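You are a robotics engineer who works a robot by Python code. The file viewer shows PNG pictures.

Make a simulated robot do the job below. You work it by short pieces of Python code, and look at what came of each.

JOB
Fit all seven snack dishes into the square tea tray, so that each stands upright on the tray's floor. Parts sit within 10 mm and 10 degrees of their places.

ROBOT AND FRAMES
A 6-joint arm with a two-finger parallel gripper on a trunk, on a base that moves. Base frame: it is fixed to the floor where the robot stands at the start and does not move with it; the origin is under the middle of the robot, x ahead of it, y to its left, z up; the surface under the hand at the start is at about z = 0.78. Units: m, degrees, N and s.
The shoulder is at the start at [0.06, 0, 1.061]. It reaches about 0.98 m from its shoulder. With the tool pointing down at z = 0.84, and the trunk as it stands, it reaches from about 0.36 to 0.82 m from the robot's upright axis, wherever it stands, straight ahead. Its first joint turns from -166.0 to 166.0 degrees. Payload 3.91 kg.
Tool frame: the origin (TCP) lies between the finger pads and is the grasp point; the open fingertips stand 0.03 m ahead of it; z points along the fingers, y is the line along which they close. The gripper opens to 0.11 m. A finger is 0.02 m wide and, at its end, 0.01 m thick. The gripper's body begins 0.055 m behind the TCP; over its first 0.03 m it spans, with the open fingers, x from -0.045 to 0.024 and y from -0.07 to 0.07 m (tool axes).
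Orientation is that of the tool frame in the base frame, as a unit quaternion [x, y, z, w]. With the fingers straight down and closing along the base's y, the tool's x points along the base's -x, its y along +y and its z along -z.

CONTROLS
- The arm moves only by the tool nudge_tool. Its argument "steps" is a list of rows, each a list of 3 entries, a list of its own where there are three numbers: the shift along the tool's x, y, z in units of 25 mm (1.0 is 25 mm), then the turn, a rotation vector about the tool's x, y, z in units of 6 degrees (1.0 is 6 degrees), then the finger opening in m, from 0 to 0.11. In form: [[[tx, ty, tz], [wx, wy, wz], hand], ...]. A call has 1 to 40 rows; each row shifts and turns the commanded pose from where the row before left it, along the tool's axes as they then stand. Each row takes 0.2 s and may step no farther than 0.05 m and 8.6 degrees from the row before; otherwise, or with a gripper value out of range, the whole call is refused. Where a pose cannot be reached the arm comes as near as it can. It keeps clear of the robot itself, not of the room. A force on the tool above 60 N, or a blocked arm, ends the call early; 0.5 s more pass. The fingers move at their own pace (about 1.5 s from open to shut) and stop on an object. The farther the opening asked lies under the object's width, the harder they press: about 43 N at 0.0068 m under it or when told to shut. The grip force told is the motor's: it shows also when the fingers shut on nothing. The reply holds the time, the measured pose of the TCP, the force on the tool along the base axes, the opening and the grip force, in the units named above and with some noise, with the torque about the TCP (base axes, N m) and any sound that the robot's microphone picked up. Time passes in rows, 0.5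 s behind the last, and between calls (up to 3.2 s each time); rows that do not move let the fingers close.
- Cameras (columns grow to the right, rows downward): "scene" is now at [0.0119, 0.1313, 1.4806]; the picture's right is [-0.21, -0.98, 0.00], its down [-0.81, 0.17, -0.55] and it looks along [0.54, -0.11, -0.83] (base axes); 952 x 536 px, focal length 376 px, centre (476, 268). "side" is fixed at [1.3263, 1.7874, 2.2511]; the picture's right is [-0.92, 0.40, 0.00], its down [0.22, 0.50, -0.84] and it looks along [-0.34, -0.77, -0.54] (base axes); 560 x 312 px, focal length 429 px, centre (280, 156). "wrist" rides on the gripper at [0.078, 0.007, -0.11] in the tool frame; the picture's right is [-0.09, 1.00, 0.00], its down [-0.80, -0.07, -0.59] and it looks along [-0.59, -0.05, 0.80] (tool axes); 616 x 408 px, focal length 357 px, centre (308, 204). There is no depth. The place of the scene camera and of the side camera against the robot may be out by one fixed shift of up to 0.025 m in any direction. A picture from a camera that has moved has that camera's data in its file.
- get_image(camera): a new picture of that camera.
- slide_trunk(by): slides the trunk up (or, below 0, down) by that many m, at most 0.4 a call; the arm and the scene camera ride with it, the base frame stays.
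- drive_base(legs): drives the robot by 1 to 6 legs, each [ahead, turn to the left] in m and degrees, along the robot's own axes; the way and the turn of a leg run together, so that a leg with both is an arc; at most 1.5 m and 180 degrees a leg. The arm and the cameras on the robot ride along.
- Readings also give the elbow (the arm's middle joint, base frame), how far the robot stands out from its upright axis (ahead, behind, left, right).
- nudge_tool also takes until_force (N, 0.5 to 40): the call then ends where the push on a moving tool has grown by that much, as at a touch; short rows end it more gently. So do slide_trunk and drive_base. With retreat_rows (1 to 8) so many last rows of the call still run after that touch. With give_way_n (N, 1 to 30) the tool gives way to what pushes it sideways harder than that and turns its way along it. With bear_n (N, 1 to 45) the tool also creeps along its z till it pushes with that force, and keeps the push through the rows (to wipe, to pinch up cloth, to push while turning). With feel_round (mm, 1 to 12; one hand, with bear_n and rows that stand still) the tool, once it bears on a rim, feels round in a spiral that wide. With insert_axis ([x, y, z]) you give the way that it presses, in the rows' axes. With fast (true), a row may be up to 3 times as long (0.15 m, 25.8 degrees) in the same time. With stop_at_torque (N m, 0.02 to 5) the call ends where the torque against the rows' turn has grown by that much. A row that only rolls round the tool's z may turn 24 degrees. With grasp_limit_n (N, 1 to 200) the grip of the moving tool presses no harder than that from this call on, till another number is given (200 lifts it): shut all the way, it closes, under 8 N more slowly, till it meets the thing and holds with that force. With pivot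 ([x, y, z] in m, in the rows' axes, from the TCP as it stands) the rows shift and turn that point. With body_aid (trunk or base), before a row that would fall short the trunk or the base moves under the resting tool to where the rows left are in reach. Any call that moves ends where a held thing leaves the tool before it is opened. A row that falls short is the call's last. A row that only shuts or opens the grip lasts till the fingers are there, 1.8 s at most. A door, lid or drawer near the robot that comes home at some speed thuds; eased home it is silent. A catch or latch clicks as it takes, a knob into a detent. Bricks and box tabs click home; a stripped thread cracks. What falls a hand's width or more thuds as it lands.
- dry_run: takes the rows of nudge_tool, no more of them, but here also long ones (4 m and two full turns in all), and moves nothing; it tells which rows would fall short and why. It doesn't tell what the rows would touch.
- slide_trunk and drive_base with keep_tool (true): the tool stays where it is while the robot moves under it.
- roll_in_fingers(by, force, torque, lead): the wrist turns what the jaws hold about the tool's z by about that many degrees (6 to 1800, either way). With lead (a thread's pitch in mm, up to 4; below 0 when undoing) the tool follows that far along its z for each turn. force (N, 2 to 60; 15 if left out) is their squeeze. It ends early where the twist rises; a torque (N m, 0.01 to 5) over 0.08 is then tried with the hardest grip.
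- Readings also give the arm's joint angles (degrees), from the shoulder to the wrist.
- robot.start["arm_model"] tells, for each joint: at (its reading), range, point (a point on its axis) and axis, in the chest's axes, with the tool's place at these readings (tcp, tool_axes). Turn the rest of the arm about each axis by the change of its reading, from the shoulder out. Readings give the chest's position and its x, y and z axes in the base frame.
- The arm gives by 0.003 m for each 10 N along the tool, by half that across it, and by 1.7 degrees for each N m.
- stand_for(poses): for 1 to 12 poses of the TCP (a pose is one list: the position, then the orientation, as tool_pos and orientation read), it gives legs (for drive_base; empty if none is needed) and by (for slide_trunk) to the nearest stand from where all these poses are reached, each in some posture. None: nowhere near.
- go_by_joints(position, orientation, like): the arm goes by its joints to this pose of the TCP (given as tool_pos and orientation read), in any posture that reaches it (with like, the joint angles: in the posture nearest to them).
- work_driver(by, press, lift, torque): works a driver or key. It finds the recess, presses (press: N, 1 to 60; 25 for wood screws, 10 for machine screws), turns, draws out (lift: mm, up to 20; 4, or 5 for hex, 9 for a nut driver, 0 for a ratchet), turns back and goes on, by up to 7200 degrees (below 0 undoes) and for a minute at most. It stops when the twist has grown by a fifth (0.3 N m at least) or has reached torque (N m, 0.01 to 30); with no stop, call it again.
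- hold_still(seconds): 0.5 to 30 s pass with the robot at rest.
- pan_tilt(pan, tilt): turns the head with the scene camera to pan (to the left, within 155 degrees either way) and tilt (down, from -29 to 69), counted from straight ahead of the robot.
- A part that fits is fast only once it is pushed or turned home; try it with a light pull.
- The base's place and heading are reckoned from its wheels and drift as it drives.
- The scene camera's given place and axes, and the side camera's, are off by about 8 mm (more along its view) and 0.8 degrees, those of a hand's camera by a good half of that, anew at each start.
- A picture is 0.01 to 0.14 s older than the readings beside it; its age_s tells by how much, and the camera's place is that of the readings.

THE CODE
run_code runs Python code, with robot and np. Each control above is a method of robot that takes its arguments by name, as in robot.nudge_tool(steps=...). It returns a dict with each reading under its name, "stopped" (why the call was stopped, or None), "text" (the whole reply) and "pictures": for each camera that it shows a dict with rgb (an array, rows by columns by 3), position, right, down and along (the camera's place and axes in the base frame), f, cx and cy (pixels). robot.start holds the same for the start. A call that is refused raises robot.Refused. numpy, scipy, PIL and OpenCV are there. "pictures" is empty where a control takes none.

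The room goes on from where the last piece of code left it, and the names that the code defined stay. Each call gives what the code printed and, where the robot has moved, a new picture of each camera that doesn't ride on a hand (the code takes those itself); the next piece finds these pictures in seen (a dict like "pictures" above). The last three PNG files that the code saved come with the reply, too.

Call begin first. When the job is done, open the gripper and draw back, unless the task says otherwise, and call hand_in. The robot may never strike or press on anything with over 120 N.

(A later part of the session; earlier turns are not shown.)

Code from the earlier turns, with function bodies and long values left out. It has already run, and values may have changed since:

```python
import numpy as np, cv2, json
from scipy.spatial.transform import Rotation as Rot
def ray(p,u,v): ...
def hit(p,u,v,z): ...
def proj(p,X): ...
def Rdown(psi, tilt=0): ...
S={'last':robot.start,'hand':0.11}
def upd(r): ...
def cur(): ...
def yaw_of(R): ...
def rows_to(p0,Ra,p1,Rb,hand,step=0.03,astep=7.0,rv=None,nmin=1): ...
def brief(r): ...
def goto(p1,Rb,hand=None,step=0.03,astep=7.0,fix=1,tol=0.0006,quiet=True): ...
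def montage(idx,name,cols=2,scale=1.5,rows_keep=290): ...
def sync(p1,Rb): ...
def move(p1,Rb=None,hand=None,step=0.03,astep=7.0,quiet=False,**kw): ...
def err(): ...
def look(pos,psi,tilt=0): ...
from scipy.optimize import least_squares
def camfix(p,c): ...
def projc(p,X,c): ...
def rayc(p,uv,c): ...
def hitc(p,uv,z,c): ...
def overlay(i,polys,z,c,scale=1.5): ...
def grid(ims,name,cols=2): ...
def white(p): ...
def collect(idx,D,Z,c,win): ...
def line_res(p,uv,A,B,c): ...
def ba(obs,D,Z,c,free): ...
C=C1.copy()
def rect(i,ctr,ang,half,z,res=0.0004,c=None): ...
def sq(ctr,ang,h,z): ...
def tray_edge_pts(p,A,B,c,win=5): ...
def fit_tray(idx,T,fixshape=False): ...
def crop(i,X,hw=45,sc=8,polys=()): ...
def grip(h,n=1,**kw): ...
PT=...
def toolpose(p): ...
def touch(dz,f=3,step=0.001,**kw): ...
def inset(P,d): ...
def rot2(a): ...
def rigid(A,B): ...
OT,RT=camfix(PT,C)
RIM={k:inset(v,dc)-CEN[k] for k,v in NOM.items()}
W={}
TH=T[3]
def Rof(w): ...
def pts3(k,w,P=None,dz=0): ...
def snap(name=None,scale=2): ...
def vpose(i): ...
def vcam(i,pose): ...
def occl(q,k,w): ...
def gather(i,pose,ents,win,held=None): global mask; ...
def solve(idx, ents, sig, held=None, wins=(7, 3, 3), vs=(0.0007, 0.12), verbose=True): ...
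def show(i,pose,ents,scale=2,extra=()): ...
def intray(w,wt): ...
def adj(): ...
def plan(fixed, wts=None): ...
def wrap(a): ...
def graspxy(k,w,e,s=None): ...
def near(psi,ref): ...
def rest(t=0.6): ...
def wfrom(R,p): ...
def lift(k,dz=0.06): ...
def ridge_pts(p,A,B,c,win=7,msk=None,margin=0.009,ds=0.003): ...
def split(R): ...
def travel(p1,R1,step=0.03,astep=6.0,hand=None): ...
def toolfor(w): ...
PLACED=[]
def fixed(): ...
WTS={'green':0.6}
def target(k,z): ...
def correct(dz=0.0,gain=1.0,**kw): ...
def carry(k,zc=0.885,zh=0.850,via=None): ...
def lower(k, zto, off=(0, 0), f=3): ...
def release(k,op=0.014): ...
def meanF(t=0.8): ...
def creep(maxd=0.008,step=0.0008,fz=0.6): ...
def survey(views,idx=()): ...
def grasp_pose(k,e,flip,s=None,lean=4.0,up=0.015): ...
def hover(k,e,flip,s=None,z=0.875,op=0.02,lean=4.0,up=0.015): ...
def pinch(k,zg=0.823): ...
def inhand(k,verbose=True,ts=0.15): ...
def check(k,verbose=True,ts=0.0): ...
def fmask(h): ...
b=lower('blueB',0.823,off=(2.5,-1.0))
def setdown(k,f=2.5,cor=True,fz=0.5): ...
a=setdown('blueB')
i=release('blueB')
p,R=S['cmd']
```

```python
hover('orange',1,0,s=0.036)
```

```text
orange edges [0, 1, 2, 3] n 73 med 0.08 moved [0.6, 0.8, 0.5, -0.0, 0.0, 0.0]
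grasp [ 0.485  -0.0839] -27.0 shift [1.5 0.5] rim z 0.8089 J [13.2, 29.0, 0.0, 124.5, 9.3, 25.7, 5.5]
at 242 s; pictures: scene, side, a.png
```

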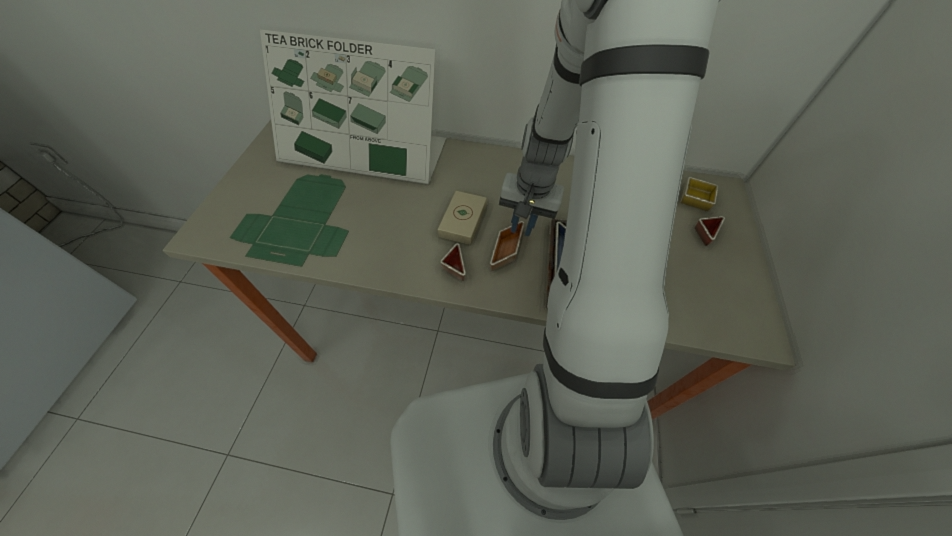

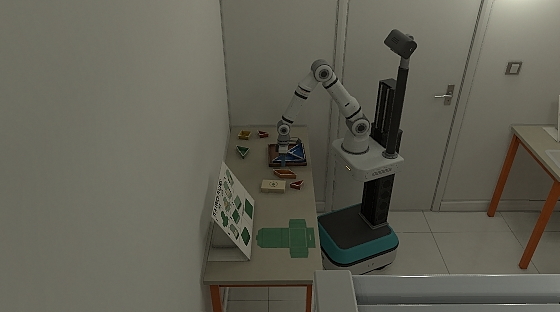

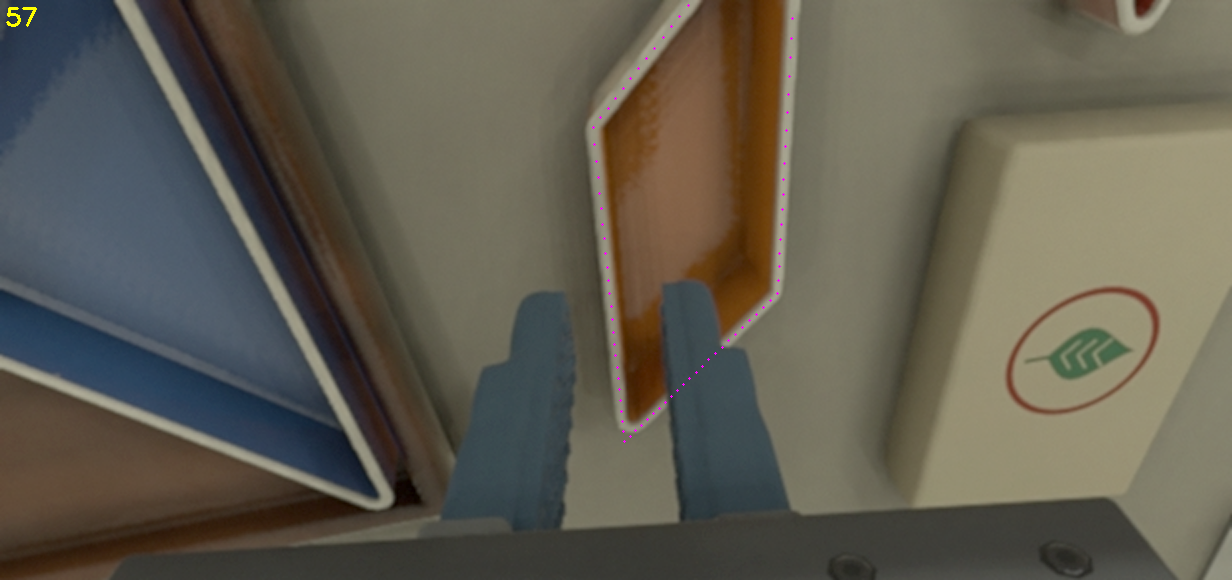

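```python
a=pinch('orange'); b=lift('orange',0.025); grid([a,b],'a.png',1)
```

```text
t 244.5 pos [0.4859, -0.0853, 0.822] yaw -26.97 zax [0.0362, 0.0653, -0.9972] F [-0.7, 0.3, -0.1] M [-0.03, -0.03, 0.01] open 0.0196 ff 0.1 stop None J [13.2, 36.2, 0.0, 123.7, 12.2, 19.3, 2.4]
    ["joints allow a turn about the tool's z of: [170.0, -170.0]"]
t 246.0 pos [0.4857, -0.0852, 0.8223] yaw -26.97 zax [0.0362, 0.0653, -0.9972] F [-0.4, 0.4, -0.2] M [-0.05, -0.06, -0.04] open 0.0031 ff 43.6 stop None J [13.2, 36.2, 0.0, 123.8, 12.3, 19.4, 2.2]
    ['mean force: [-0.21, 0.13, 0.21]']
   orange edges [0, 1, 3] n 42 med 0.18 moved [-1.1, 0.5, -0.9, 0.2, -0.0, -0.0]
held tilt [ 0.11 -0.15] centre in tool [12.5 23.2 16.7]
t 249.2 pos [0.484, -0.0843, 0.8473] yaw -27.08 zax [0.0353, 0.0614, -0.9975] F [0.0, 0.1, 0.4] M [-0.02, 0.01, 0.05] open 0.0031 ff 43.2 stop None J [13.1, 32.8, 0.0, 124.2, 10.5, 22.3, 4.2]
    ['mean force: [-0.02, -0.18, -0.96]']
   orange edges [0, 1, 3] n 40 med 0.11 moved [-0.4, 0.1, 0.1, -0.6, 0.0, 0.0]
held tilt [ 0.   -0.14] centre in tool [12.8 23.2 16.5]
at 249 s; pictures: scene, side, a.png
```

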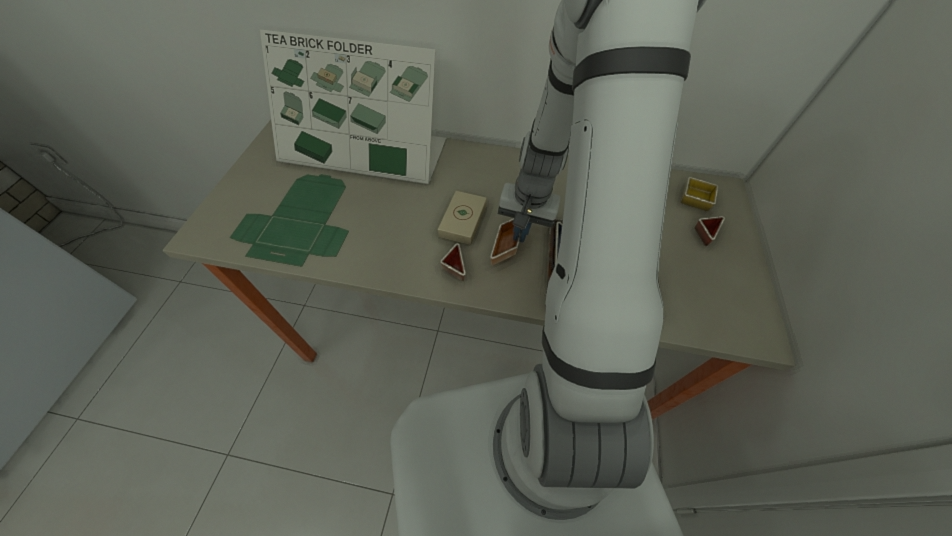

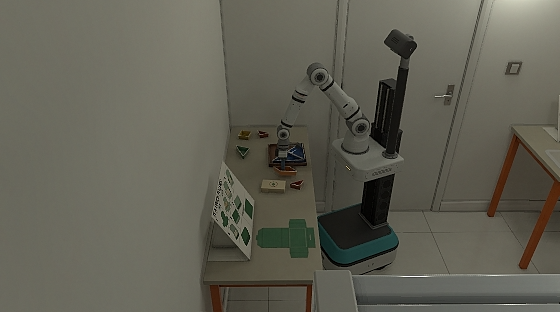

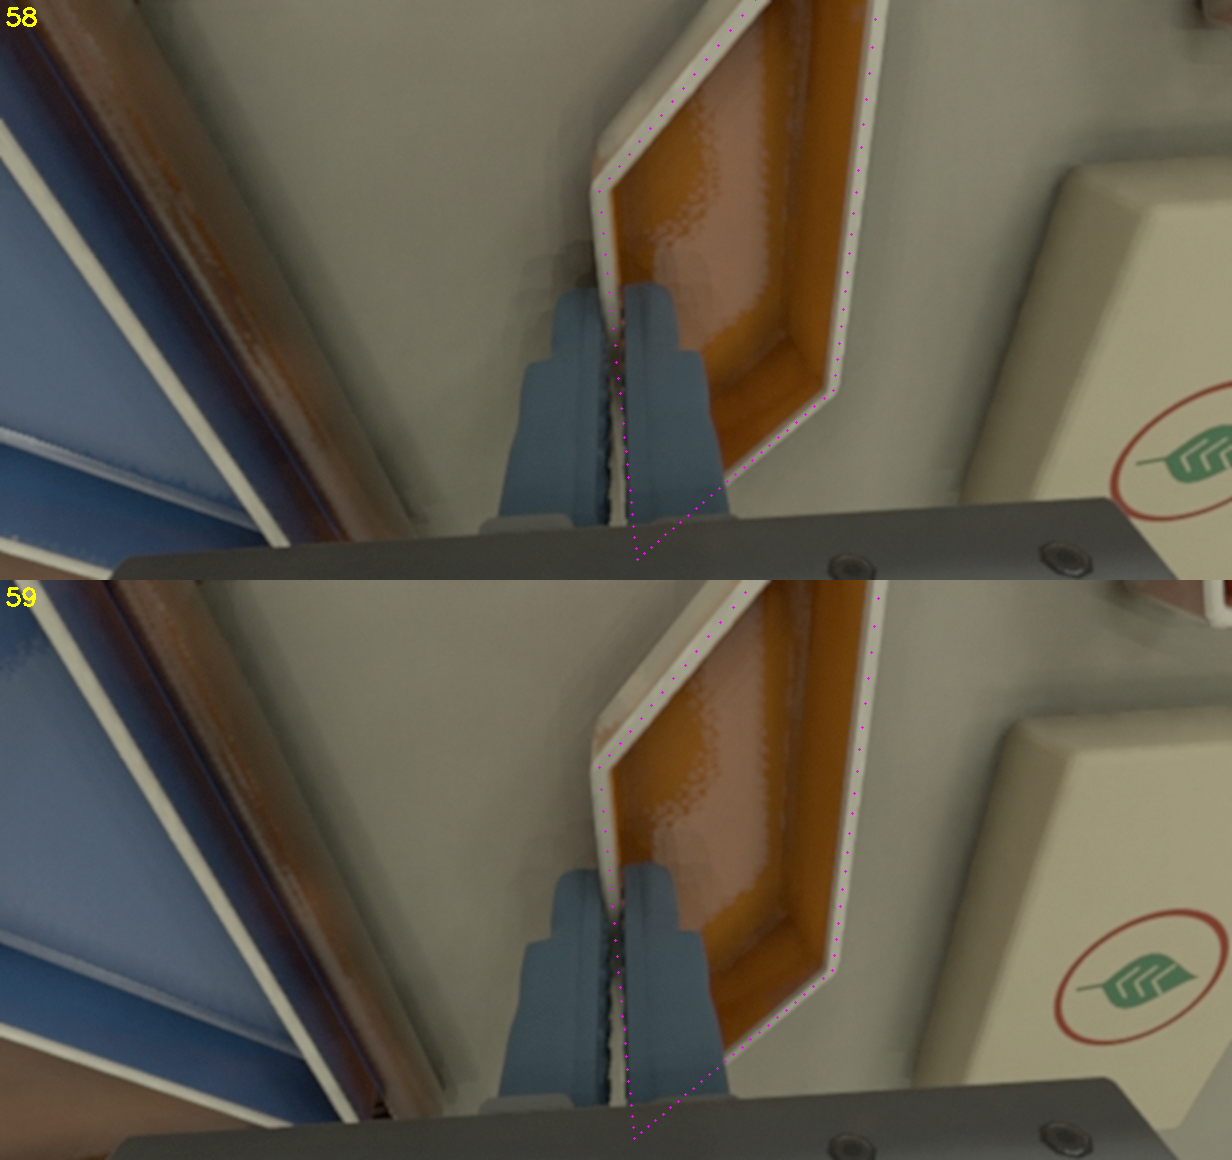

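```python
def alignheld(k,e):
    Rh,ph=S['held']; V=RIM[k]; t=V[(e+1)%len(V)]-V[e]; t=Rh.apply(np.r_[t,0]); a=np.degrees(np.arctan(t[1]/t[0]))
    print('edge angle in tool %.2f'%a); S['held']=(Rot.from_euler('z',-a,degrees=True)*Rh,ph)
YS=0.25
def check(k,verbose=True,ts=0.0):
    i=snap(); tp,R=vpose(i); Rh,ph=S['held']; w=wfrom(R*Rh,tp+R.apply(ph))
    ents={k:w,'tray':W['tray'],**{j:W[j] for j in PLACED}}
    E,V,ob=solve([i],ents,{k:[0.0015,0.0015,0.001,YS,ts,ts]},held=k,wins=(5,3,3),vs=(0.0008,0.15),verbose=verbose)
    w=E[k]; tp,R=V[i]; S['held']=(R.inv()*Rof(w),R.inv().apply(w[:3]-tp))
    t=target(k,w[2]); d=t-w; d[3]=wrap(d[3]); d[4:]=0
    S['d']=d; S['w']=w
    G=plan({**fixed(),k:intray(w,W['tray'])},WTS)[1]
    print('rim z %.4f'%w[2],'to target mm/deg',(d*[1e3,1e3,1e3,1,1,1])[[0,1,3]].round(2).tolist(),'tilt',w[4:].round(2),'true-cmd',((tp-S['cmd'][0])*1e3).round(1))
    print('   gaps',{a if a!=k else b:v for (a,b),v in G.items() if k in(a,b)})
    return show(i,V[i],E)
alignheld('orange',1)
a=carry('orange',zc=0.89,zh=0.855); grid([a],'a.png',1)
```

```text
edge angle in tool 0.38
t 257.4 pos [0.4448, -0.2464, 0.8693] yaw -110.96 zax [0.0663, -0.0223, -0.9975] F [0.4, -0.7, -1.0] M [0.04, 0.0, 0.04] open 0.0031 ff 43.2 stop None J [33.2, 31.1, 0.0, 121.4, 2.3, 23.6, 75.6]
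    ['mean force: [-0.03, -0.14, -0.78]']
([0.4, 1.6, -0.6], [0.12, -0.06, -0.04])
   orange edges [0, 1, 2, 3] n 47 med 0.08 moved [-0.2, -0.7, -0.9, -0.3, 0.0, 0.0]
   tray edges [1] n 7 med 0.23 moved [0.0, 0.0, 0.0, 0.0, 0.0, 0.0]
   blueA edges [0, 1, 2] n 80 med 0.18 moved [0.0, 0.0, 0.0, 0.0, 0.0, 0.0]
   blueB edges [0, 2] n 69 med 0.15 moved [0.0, 0.0, 0.0, 0.0, 0.0, 0.0]
rim z 0.8537 to target mm/deg [0.1, 0.29, 0.31] tilt [0.05 0.04] true-cmd [ 0.2 -0.1 -0.1]
   gaps {'blueB': 3.1, 'green': 3.4, 'redA': 2.5, 'wall3': 2.2}
at 257 s; pictures: scene, side, a.png
```

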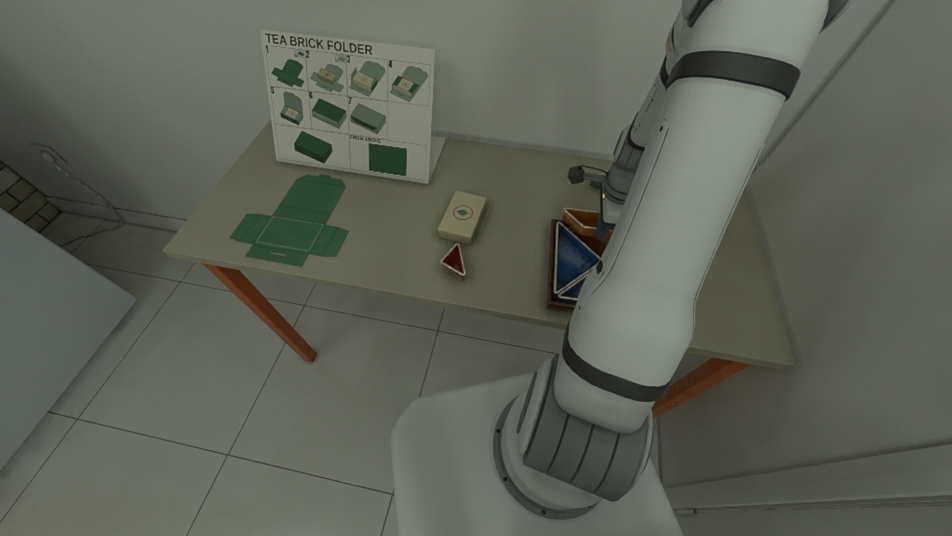

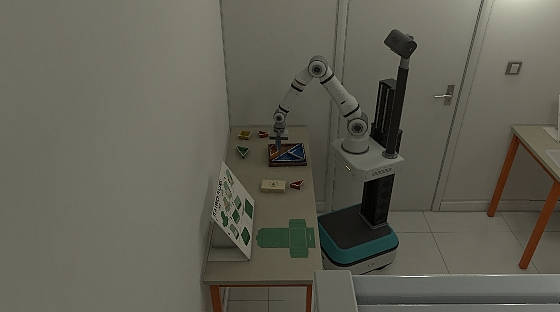

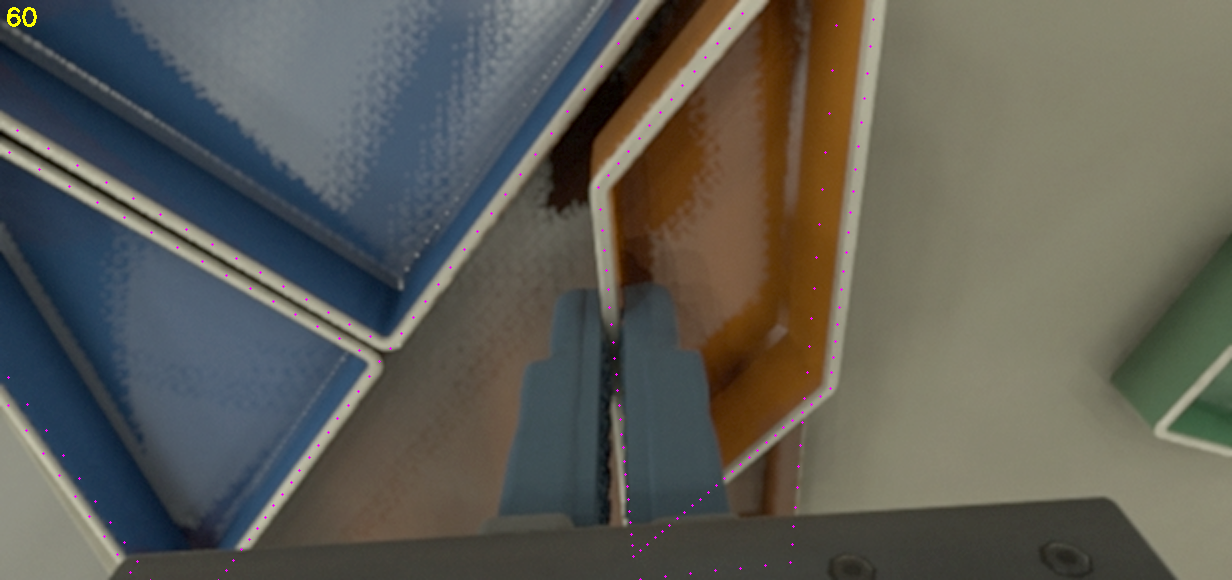

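```python
a=lower('orange',0.823,off=(-0.5,-1.5))
assert abs(S['w'][2]-0.823)<0.002
b=setdown('orange'); grid([a,b],'a.png',1)
```

```text
t 261.5 pos [0.4455, -0.2489, 0.839] yaw -110.96 zax [0.0663, -0.0223, -0.9975] F [0.3, -0.8, -1.5] M [-0.02, 0.06, -0.02] open 0.0031 ff 42.5 stop None J [33.4, 35.0, 0.0, 121.3, 2.8, 19.8, 75.0]
    ["joints allow a turn about the tool's z of: [100.0, -240.0]"]
mean ['mean force: [0.0, -0.03, -1.06]'] [0.01, 0.02, -0.01]
   orange edges [0, 1, 2, 3] n 46 med 0.06 moved [-0.1, -0.5, 0.4, -0.1, 0.0, 0.0]
   tray edges [1] n 7 med 0.23 moved [0.0, 0.0, 0.0, 0.0, 0.0, 0.0]
   blueA edges [0, 2] n 39 med 0.24 moved [0.0, 0.0, 0.0, 0.0, 0.0, 0.0]
   blueB edges [0, 2] n 52 med 0.19 moved [0.0, 0.0, 0.0, 0.0, 0.0, 0.0]
rim z 0.8233 to target mm/deg [0.37, 1.59, 0.35] tilt [0.03 0.09] true-cmd [ 0.8 -0.3  0.5]
   gaps {'blueB': 4.2, 'green': 2.7, 'redA': 2.6, 'wall3': 1.9}
before [-0.22  0.16 -1.22] [0.0, 0.0, -0.04]
t 265.4 pos [0.4454, -0.2477, 0.8346] yaw -110.45 zax [0.0675, -0.0237, -0.9974] F [0.4, -0.3, -0.7] M [-0.02, 0.04, 0.01] open 0.0031 ff 43.1 stop stopped in row 8: the force on the tool changed by as much as was asked; the commanded pose now lies on the row's line, as far along as the tool got J [33.2, 35.5, 0.0, 121.4, 2.9, 19.2, 74.6]
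    ["joints allow a turn about the tool's z of: [100.0, -240.0]", "stopped in row 8: the force on the tool changed by as much as was asked; the commanded pose now lies on the row's line, as far along as the tool got"]
after touch [ 0.11 -0.16 -1.15] [0.01, 0.05, 0.02]
  cmd z 0.8340 read 0.8342 F [-0.55  0.42  2.21] M [-0.11, -0.01, -0.01]
   orange edges [0, 1, 2, 3] n 46 med 0.04 moved [-0.2, 0.0, 0.4, -0.1, 0.0, 0.0]
   tray edges [1] n 7 med 0.23 moved [0.0, 0.0, 0.0, 0.0, 0.0, 0.0]
   blueA edges [0, 2] n 35 med 0.23 moved [0.0, 0.0, 0.0, 0.0, 0.0, 0.0]
   blueB edges [0, 2] n 63 med 0.15 moved [0.0, 0.0, 0.0, 0.0, 0.0, 0.0]
rim z 0.8182 to target mm/deg [0.35, -0.49, -0.1] tilt [-0.18 -0.01] true-cmd [0.4 0.1 0.8]
   gaps {'blueB': 2.3, 'green': 3.9, 'redA': 2.5, 'wall3': 3.1}
at 267 s; pictures: scene, side, a.png
```

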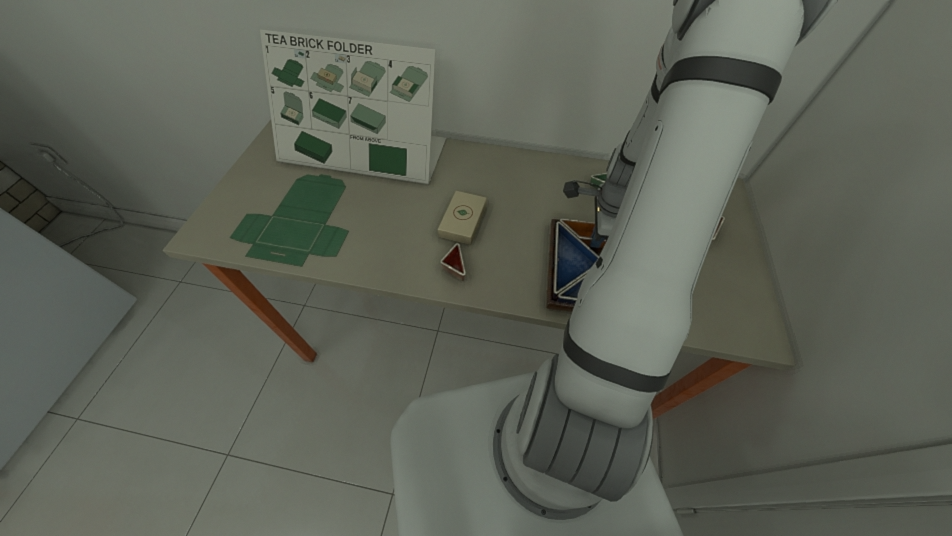

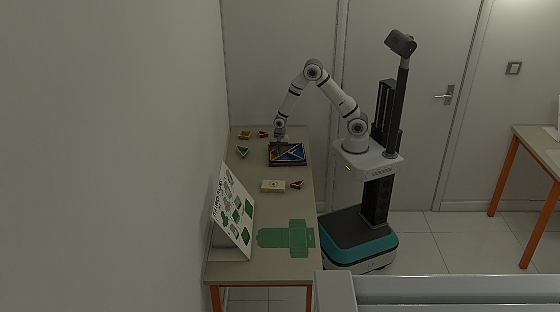

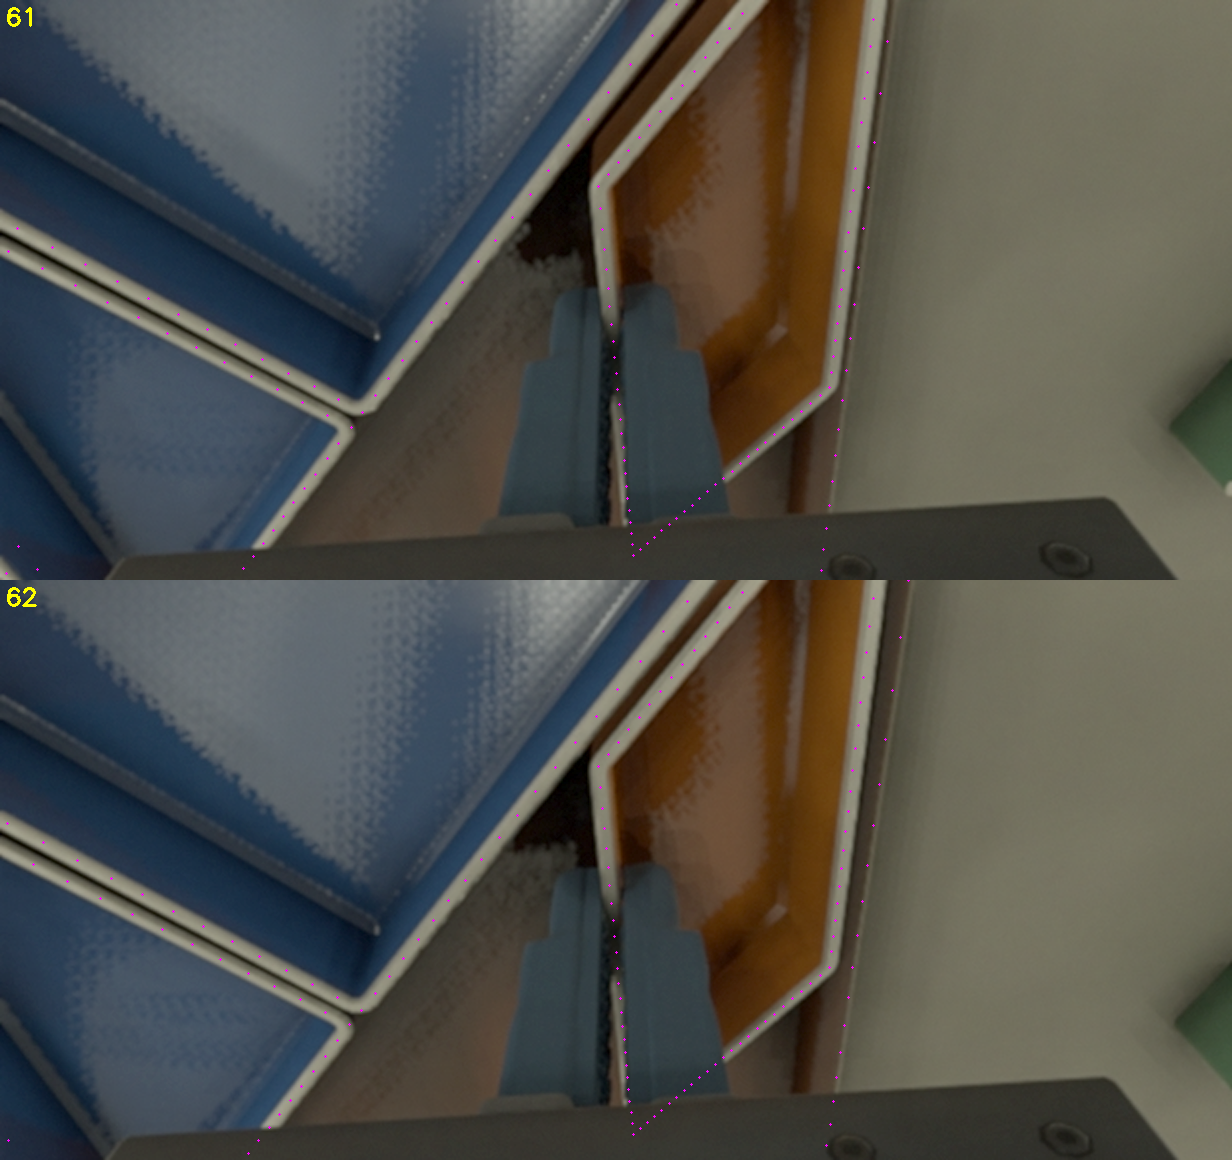

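```python
i=release('orange')
p,R=S['cmd']; travel([p[0],p[1],0.94],R)
_=survey([(0.03,0.03,0.97,-110),(0.0,0.0,0.98,-30)],[i])
hover('redB',2,1,op=0.018)
```

```text
t 268.3 pos [0.4447, -0.2468, 0.8329] yaw -110.46 zax [0.0659, -0.0248, -0.9975] F [0.0, -0.2, 0.2] M [0.02, 0.01, 0.02] open 0.0139 ff 0.1 stop None J [33.1, 35.7, 0.0, 121.5, 2.5, 18.8, 75.0]
    ['mean force: [-0.14, -0.03, -0.06]']
t 271.4 pos [0.4422, -0.2483, 0.884] yaw -110.46 zax [0.0659, -0.0248, -0.9975] F [-0.2, -0.5, -0.2] M [-0.01, 0.01, 0.02] open 0.0139 ff 0.0 stop None J [33.4, 29.2, 0.0, 121.4, 1.9, 25.3, 75.3]
    ['mean force: [0.0, 0.01, -0.22]']
   blueA edges [0, 1, 2] n 280 med 0.05 moved [-0.2, 0.4, -0.3, 0.0, -0.4, 0.0]
   blueB edges [0, 1, 2] n 247 med 0.05 moved [-0.2, 0.4, -0.3, -0.0, -0.2, 0.1]
   orange edges [0, 1, 2, 3] n 254 med 0.06 moved [-0.4, 0.2, -0.4, -0.0, -0.4, -0.3]
   tray edges [0, 1] n 149 med 0.24 moved [-0.7, 0.6, 0.0, -0.0, 0.0, 0.0]
blueA off nominal mm [-1.4  1.4] yaw 0.44 z 0.8177 tilt [-0.25  0.07]
blueB off nominal mm [-1.4  1.9] yaw 0.10 z 0.8178 tilt [0.01 0.11]
orange off nominal mm [0.7 3. ] yaw 0.06 z 0.8179 tilt [-0.39 -0.26]
tray [  0.3876  -0.243    0.8007 -20.9181   0.       0.    ]
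{('blueA', 'blueB'): 1.7, ('blueA', 'wall1'): 1.2, ('blueA', 'yellow'): 2.5, ('blueA', 'redB'): 2.7, ('blueB', 'redA'): 2.7, ('blueB', 'orange'): 2.4, ('blueB', 'wall1'): 1.3, ('green', 'wall0'): 3.0, ('green', 'yellow'): 3.1, ('green', 'orange'): 3.6, ('green', 'wall2'): 3.0, ('yellow', 'redB'): 2.7, ('yellow', 'redA'): 2.7, ('redA', 'orange'): 2.5, ('redB', 'wall1'): 2.5, ('orange', 'wall3'): 2.7}
   redB edges [0, 1, 2] n 60 med 0.07 moved [1.0, -1.1, -0.3, 0.1, 0.0, 0.0]
grasp [ 0.4583 -0.5332] -94.0 shift [ 1.5 -1.3] rim z 0.8071 J [52.4, 54.6, 0.0, 70.5, -3.5, 57.7, 43.7]
at 286 s; pictures: scene, side, m.png, a.png
```

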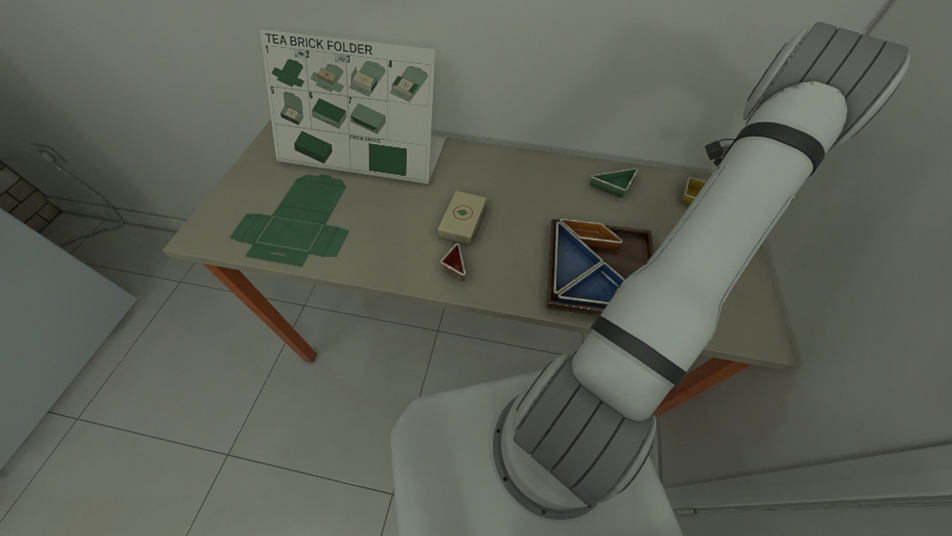

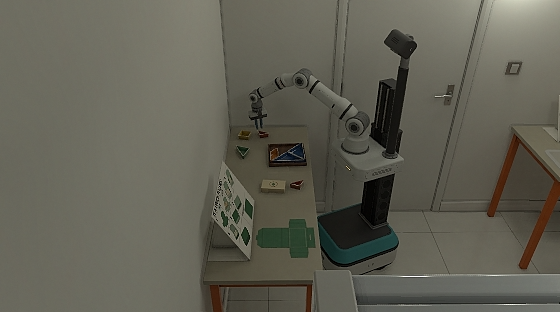

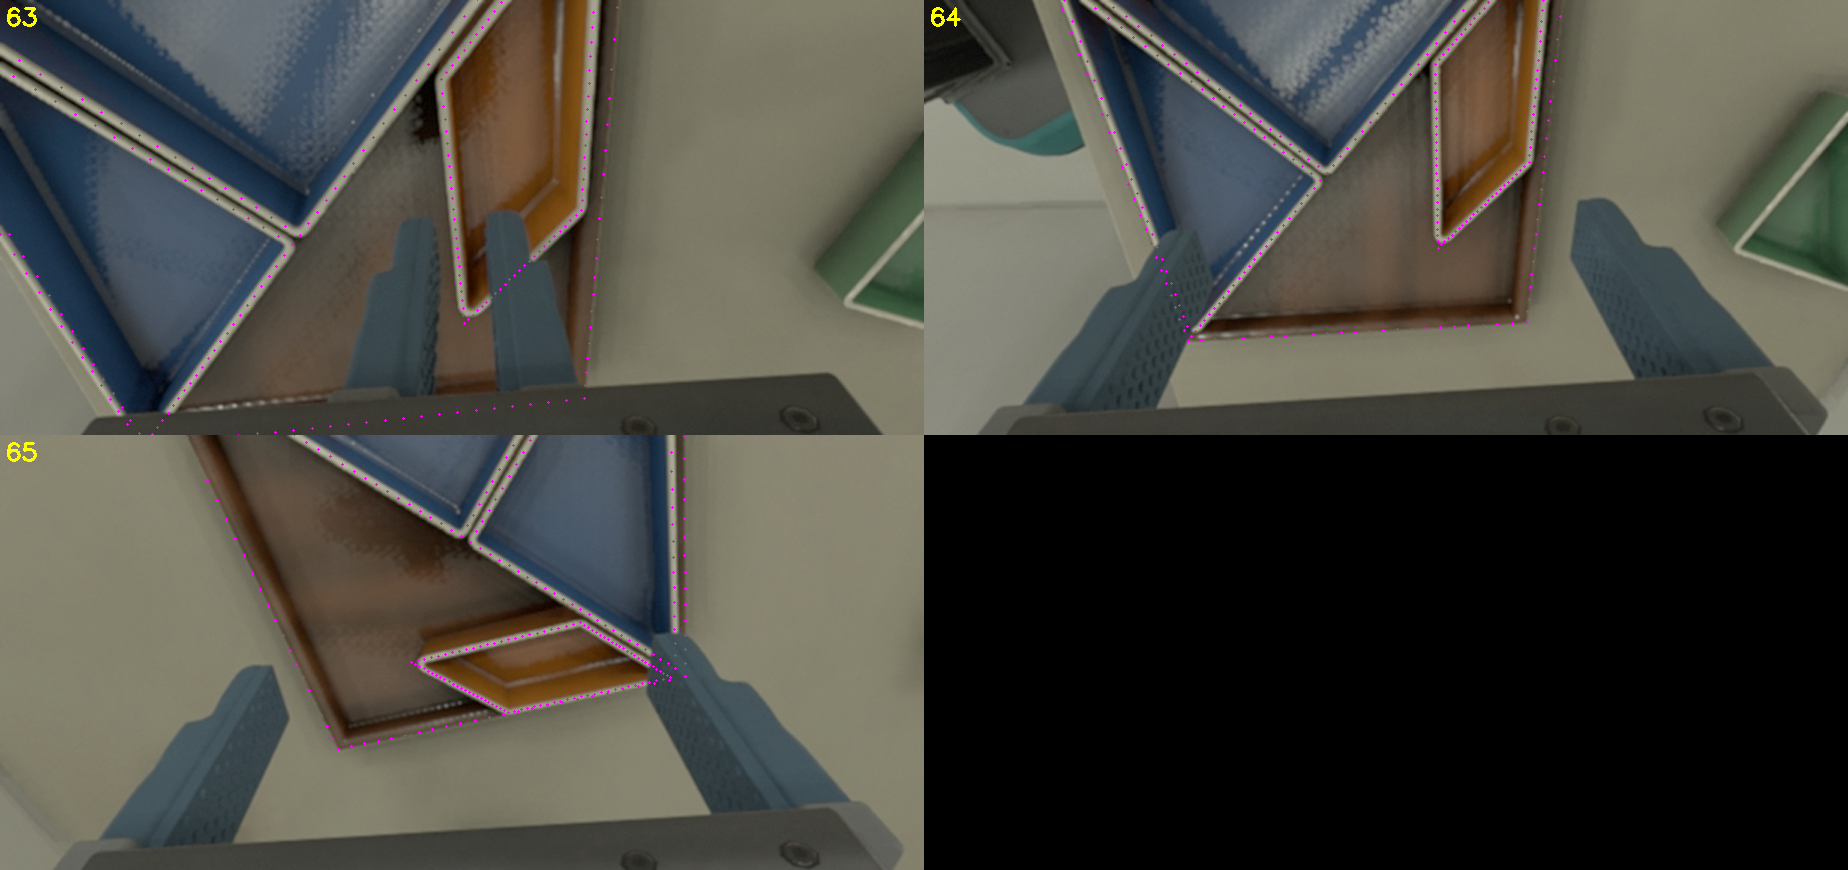

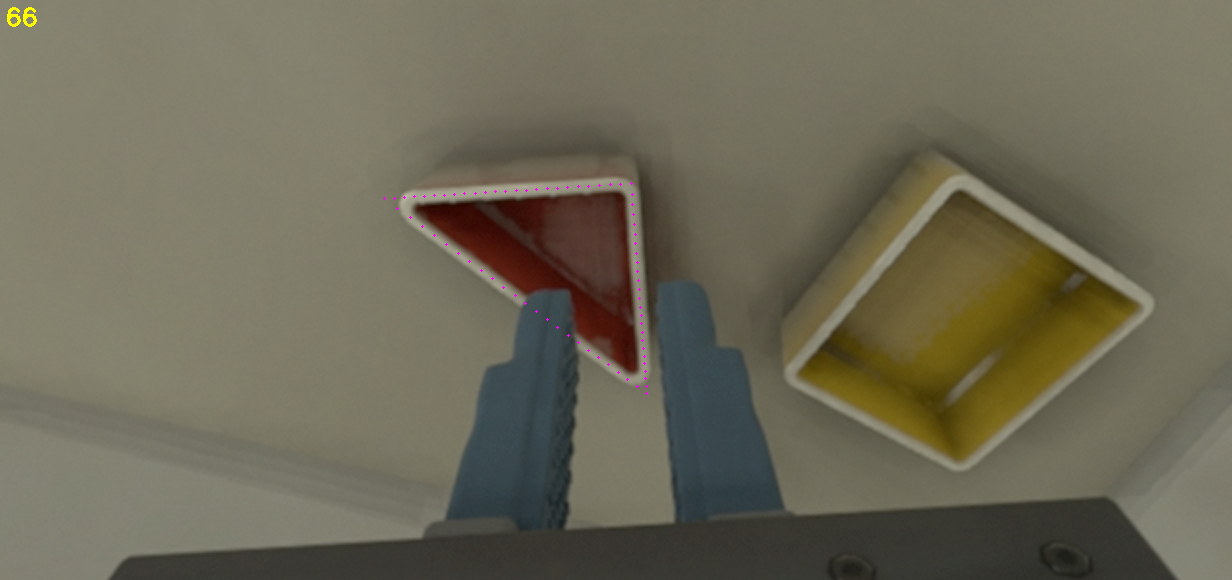

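```python
a=pinch('redB',0.8225); b=lift('redB',0.025); grid([a,b],'a.png',1)
```

```text
t 288.4 pos [0.4566, -0.5349, 0.8232] yaw -94.07 zax [-0.0718, 0.0096, -0.9974] F [0.1, -0.1, 0.1] M [0.0, 0.01, 0.02] open 0.018 ff 0.0 stop None J [52.4, 59.7, 0.0, 69.3, -3.7, 53.8, 44.0]
    ["joints allow a turn about the tool's z of: [120.0, -210.0]"]
t 290.0 pos [0.4591, -0.5318, 0.8226] yaw -94.07 zax [-0.0718, 0.0096, -0.9974] F [-0.2, -0.6, -1.0] M [0.03, 0.05, 0.01] open 0.0031 ff 42.7 stop None J [52.3, 59.6, 0.0, 69.4, -3.7, 53.8, 44.1]
    ['mean force: [0.2, -0.08, 0.22]']
   redB edges [0, 1] n 33 med 0.08 moved [0.3, 0.1, -0.2, 0.3, -0.0, 0.0]
held tilt [0.1  0.18] centre in tool [  0.1 -21.1  17.1]
t 292.9 pos [0.4565, -0.533, 0.8468] yaw -94.07 zax [-0.0718, 0.0096, -0.9974] F [0.8, 0.8, -0.4] M [-0.02, 0.01, -0.03] open 0.0031 ff 42.9 stop None J [52.4, 57.3, 0.0, 69.9, -3.6, 55.6, 43.8]
    ['mean force: [-0.14, 0.12, -0.32]']
   redB edges [0, 1] n 31 med 0.10 moved [0.1, 0.1, -0.1, 0.0, -0.0, -0.0]
held tilt [0.08 0.09] centre in tool [  0.1 -21.   17.2]
at 293 s; pictures: scene, side, a.png
```

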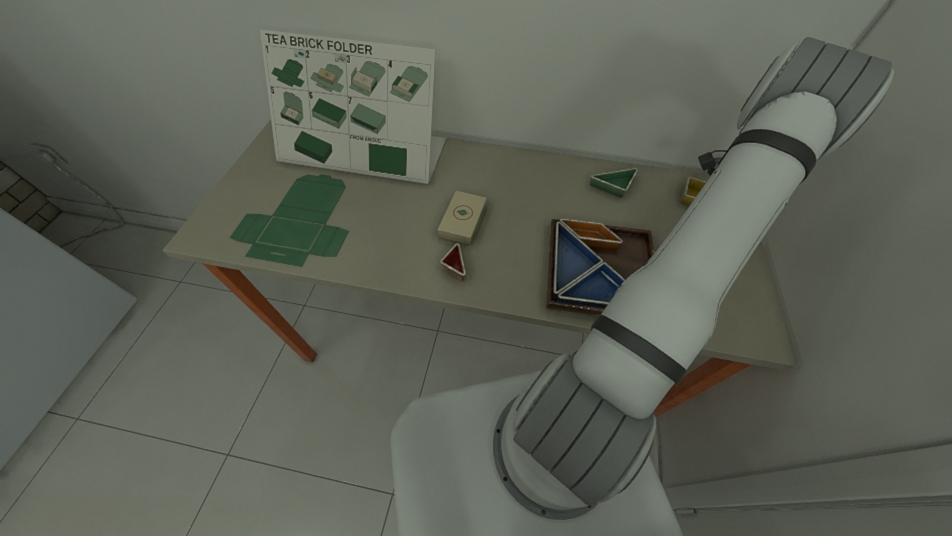

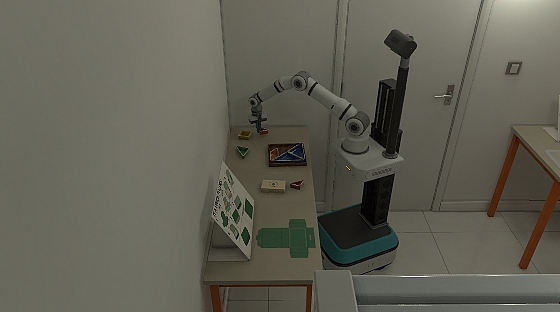

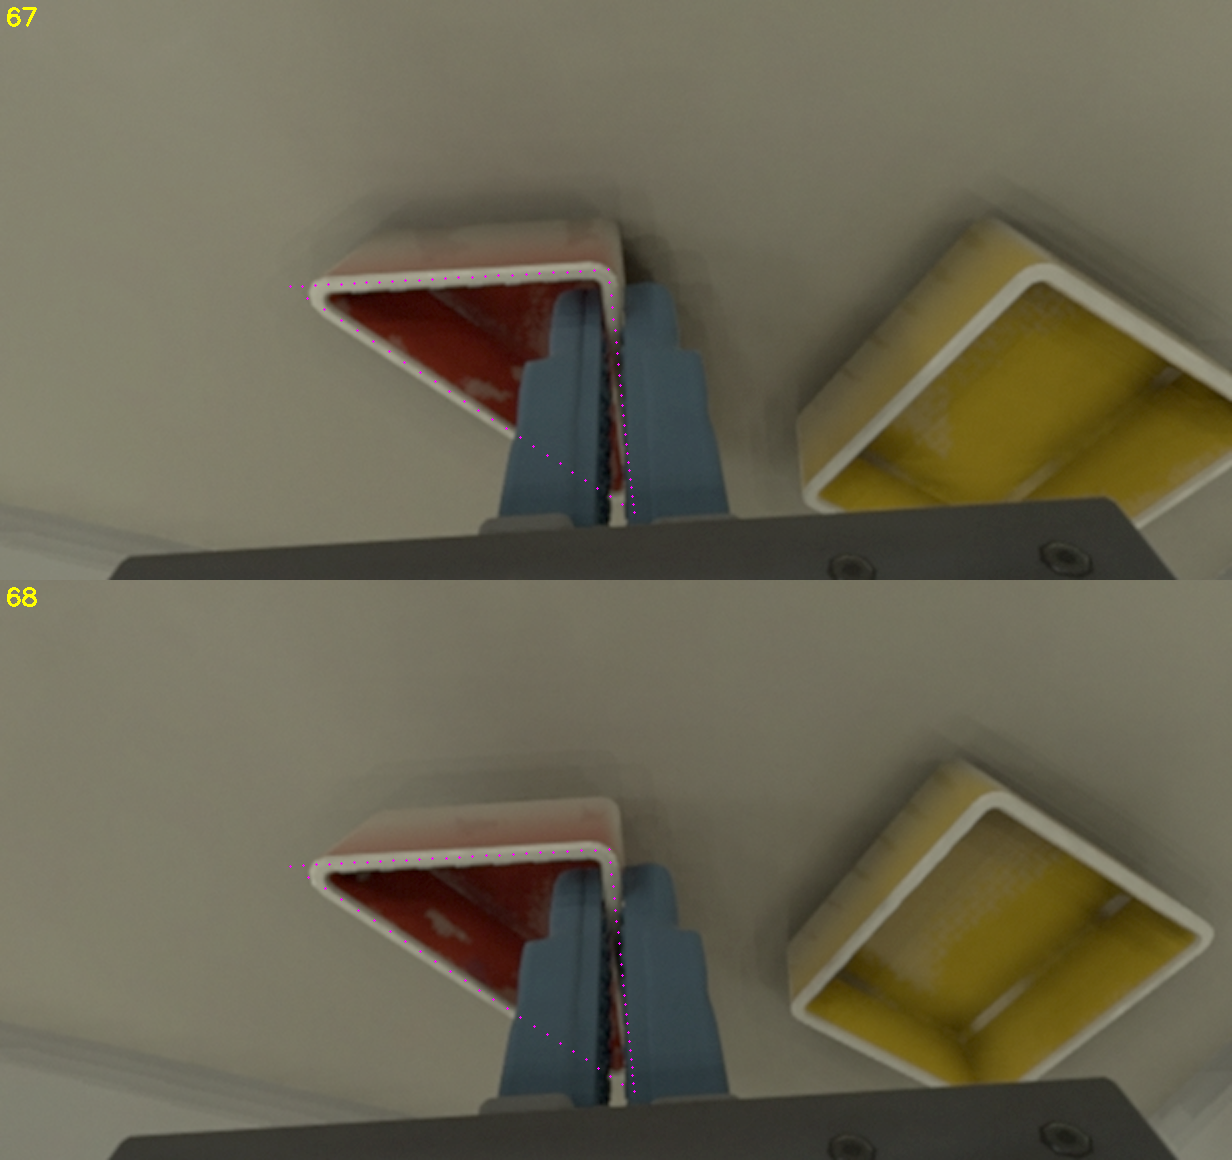

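```python
WTS={'green':0.7,'yellow':0.6}
alignheld('redB',2)
a=carry('redB',zc=0.89,zh=0.855); grid([a],'a.png',1)
```

```text
edge angle in tool -0.33
t 300.3 pos [0.3256, -0.2949, 0.8697] yaw -66.08 zax [-0.0662, -0.0285, -0.9974] F [1.1, -0.4, -0.8] M [0.03, 0.02, -0.03] open 0.0028 ff 43.1 stop None J [46.1, 27.6, 0.0, 128.6, -9.0, 25.5, 28.1]
    ['mean force: [0.07, -0.05, -0.73]']
([-1.6, 1.2, -1.0], [-0.04, 0.13, -0.16])
   redB edges [0, 1] n 36 med 0.07 moved [0.1, 0.1, -0.0, 0.1, 0.0, 0.0]
   tray edges [1, 3] n 14 med 1.74 moved [0.0, 0.0, 0.0, 0.0, 0.0, 0.0]
   blueA edges [0, 1, 2] n 74 med 0.11 moved [0.0, 0.0, 0.0, 0.0, 0.0, 0.0]
   blueB edges [0, 2] n 23 med 0.18 moved [0.0, 0.0, 0.0, 0.0, 0.0, 0.0]
   orange edges [1, 2] n 45 med 0.07 moved [0.0, 0.0, 0.0, 0.0, 0.0, 0.0]
rim z 0.8545 to target mm/deg [0.28, -0.33, -0.03] tilt [-0.02  0.03] true-cmd [-0.3  0.1 -0.1]
   gaps {'blueA': 2.2, 'yellow': 3.2, 'wall1': 2.5}
at 300 s; pictures: scene, side, a.png
```

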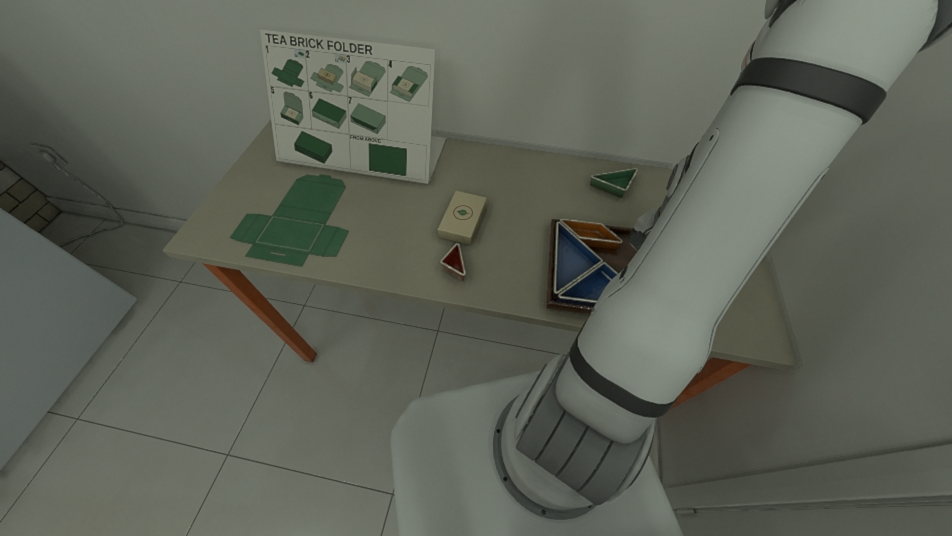

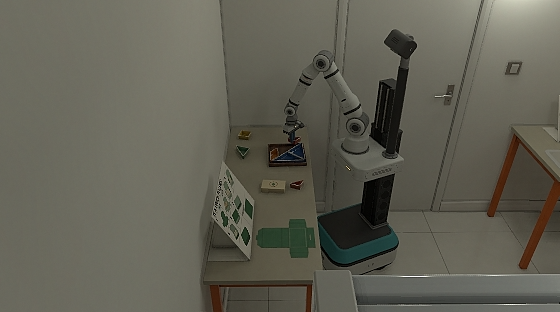

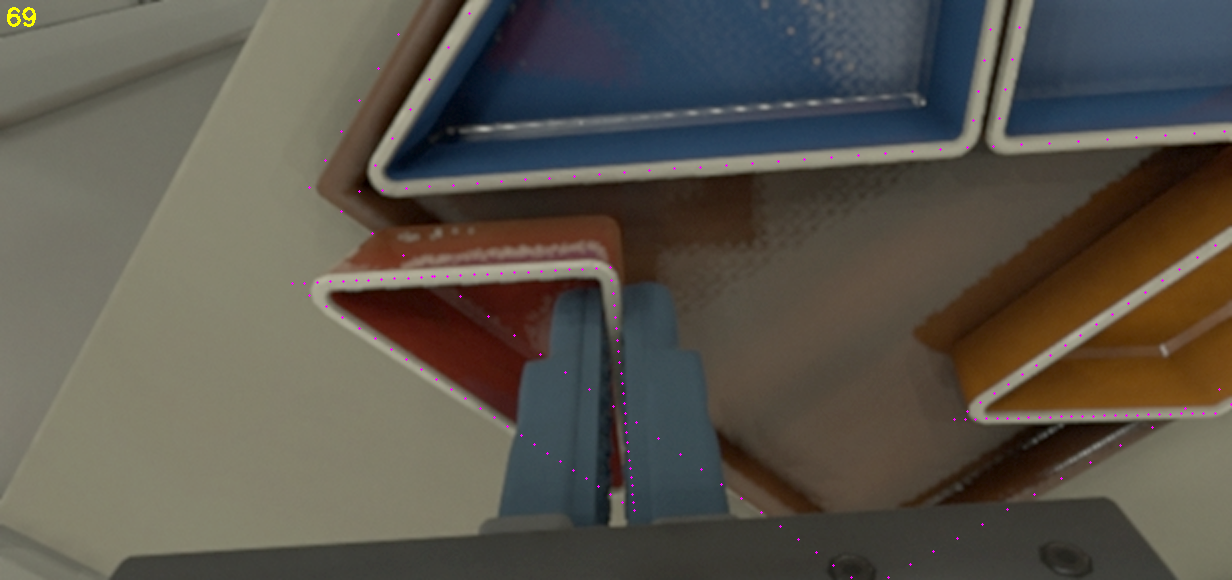

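```python
idx=[41,42,43,44,53,54,55,56,63,64,65]
ents={k:W[k] for k in PLACED+['tray']}
allob=[];VV={}
for grp,ks in (([41,42,43,44],['blueA']),([53,54,55,56],['blueA','blueB']),([63,64,65],PLACED)):
    E,V,ob=solve(grp,{k:W[k] for k in ks+['tray']},{},wins=(5,3),verbose=False); VV.update(V); allob+=[o for o in ob if o[1]=='tray']
for i in (21,22,23,24,25,26,1,2,3,4,5,6):
    E,V,ob=solve([i],{'tray':W['tray']},{},wins=(5,),verbose=False); VV[i]=vpose(i); allob+=ob
def f(x):
    Q=sq(x[:2],x[2],x[3],x[4]); out=[]
    for i,k,e,d,uv in allob:
        M=VV[i][1].as_matrix(); A=(Q[e]-VV[i][0])@M-OT; B=(Q[(e+1)%4]-VV[i][0])@M-OT; n=np.cross(A,B); out.append(d@n/np.linalg.norm(n)*356.8*(1 if i>40 else 0.3))
    return np.concatenate(out)
s=least_squares(f,np.r_[W['tray'][:2],W['tray'][3],TH,0.8007],loss='soft_l1',f_scale=0.3,x_scale='jac'); print(s.x.round(4),np.median(abs(s.fun))); Tn=s.x
def crop2(i,X,hw=40,sc=9,polys=()):
    q=vcam(i,VV[i]); u,v=projc(q,X,C).round().astype(int); u0=int(np.clip(u-hw,0,616-2*hw)); v0=int(np.clip(v-hw,0,408-2*hw))
    im=cv2.resize(q['rgb'][v0:v0+2*hw,u0:u0+2*hw],None,fx=sc,fy=sc,interpolation=cv2.INTER_CUBIC); im=(255*(im/255.)**0.55).astype(np.uint8)
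    for Q,col in polys:
        for e in range(len(Q)):
            Xs=Q[e]+np.linspace(0,1,100)[:,None]*(Q[(e+1)%len(Q)]-Q[e])
            for u_ in (projc(q,Xs,C)-[u0,v0]+0.5)*sc-0.5:
                if abs(u_).max()<3000: cv2.circle(im,tuple(map(int,u_.round())),1,col,-1)
    return im
Q=sq(Tn[:2],Tn[2],Tn[3],Tn[4])
pl=[(Q,(255,0,255)),(sq(Tn[:2],Tn[2],0.1055,Tn[4]),(0,255,255)),(sq(Tn[:2],Tn[2],0.1055,0.788),(255,255,0))]
grid([crop2(53,Q[1],polys=pl),crop2(64,Q[1],polys=pl),crop2(65,Q[1],polys=pl),crop2(42,Q[2],polys=pl)],'m.png')
```

```text
[  0.3878  -0.243  -20.8723   0.1136   0.8014] 0.14768373233868953
at 300 s; pictures: m.png
```

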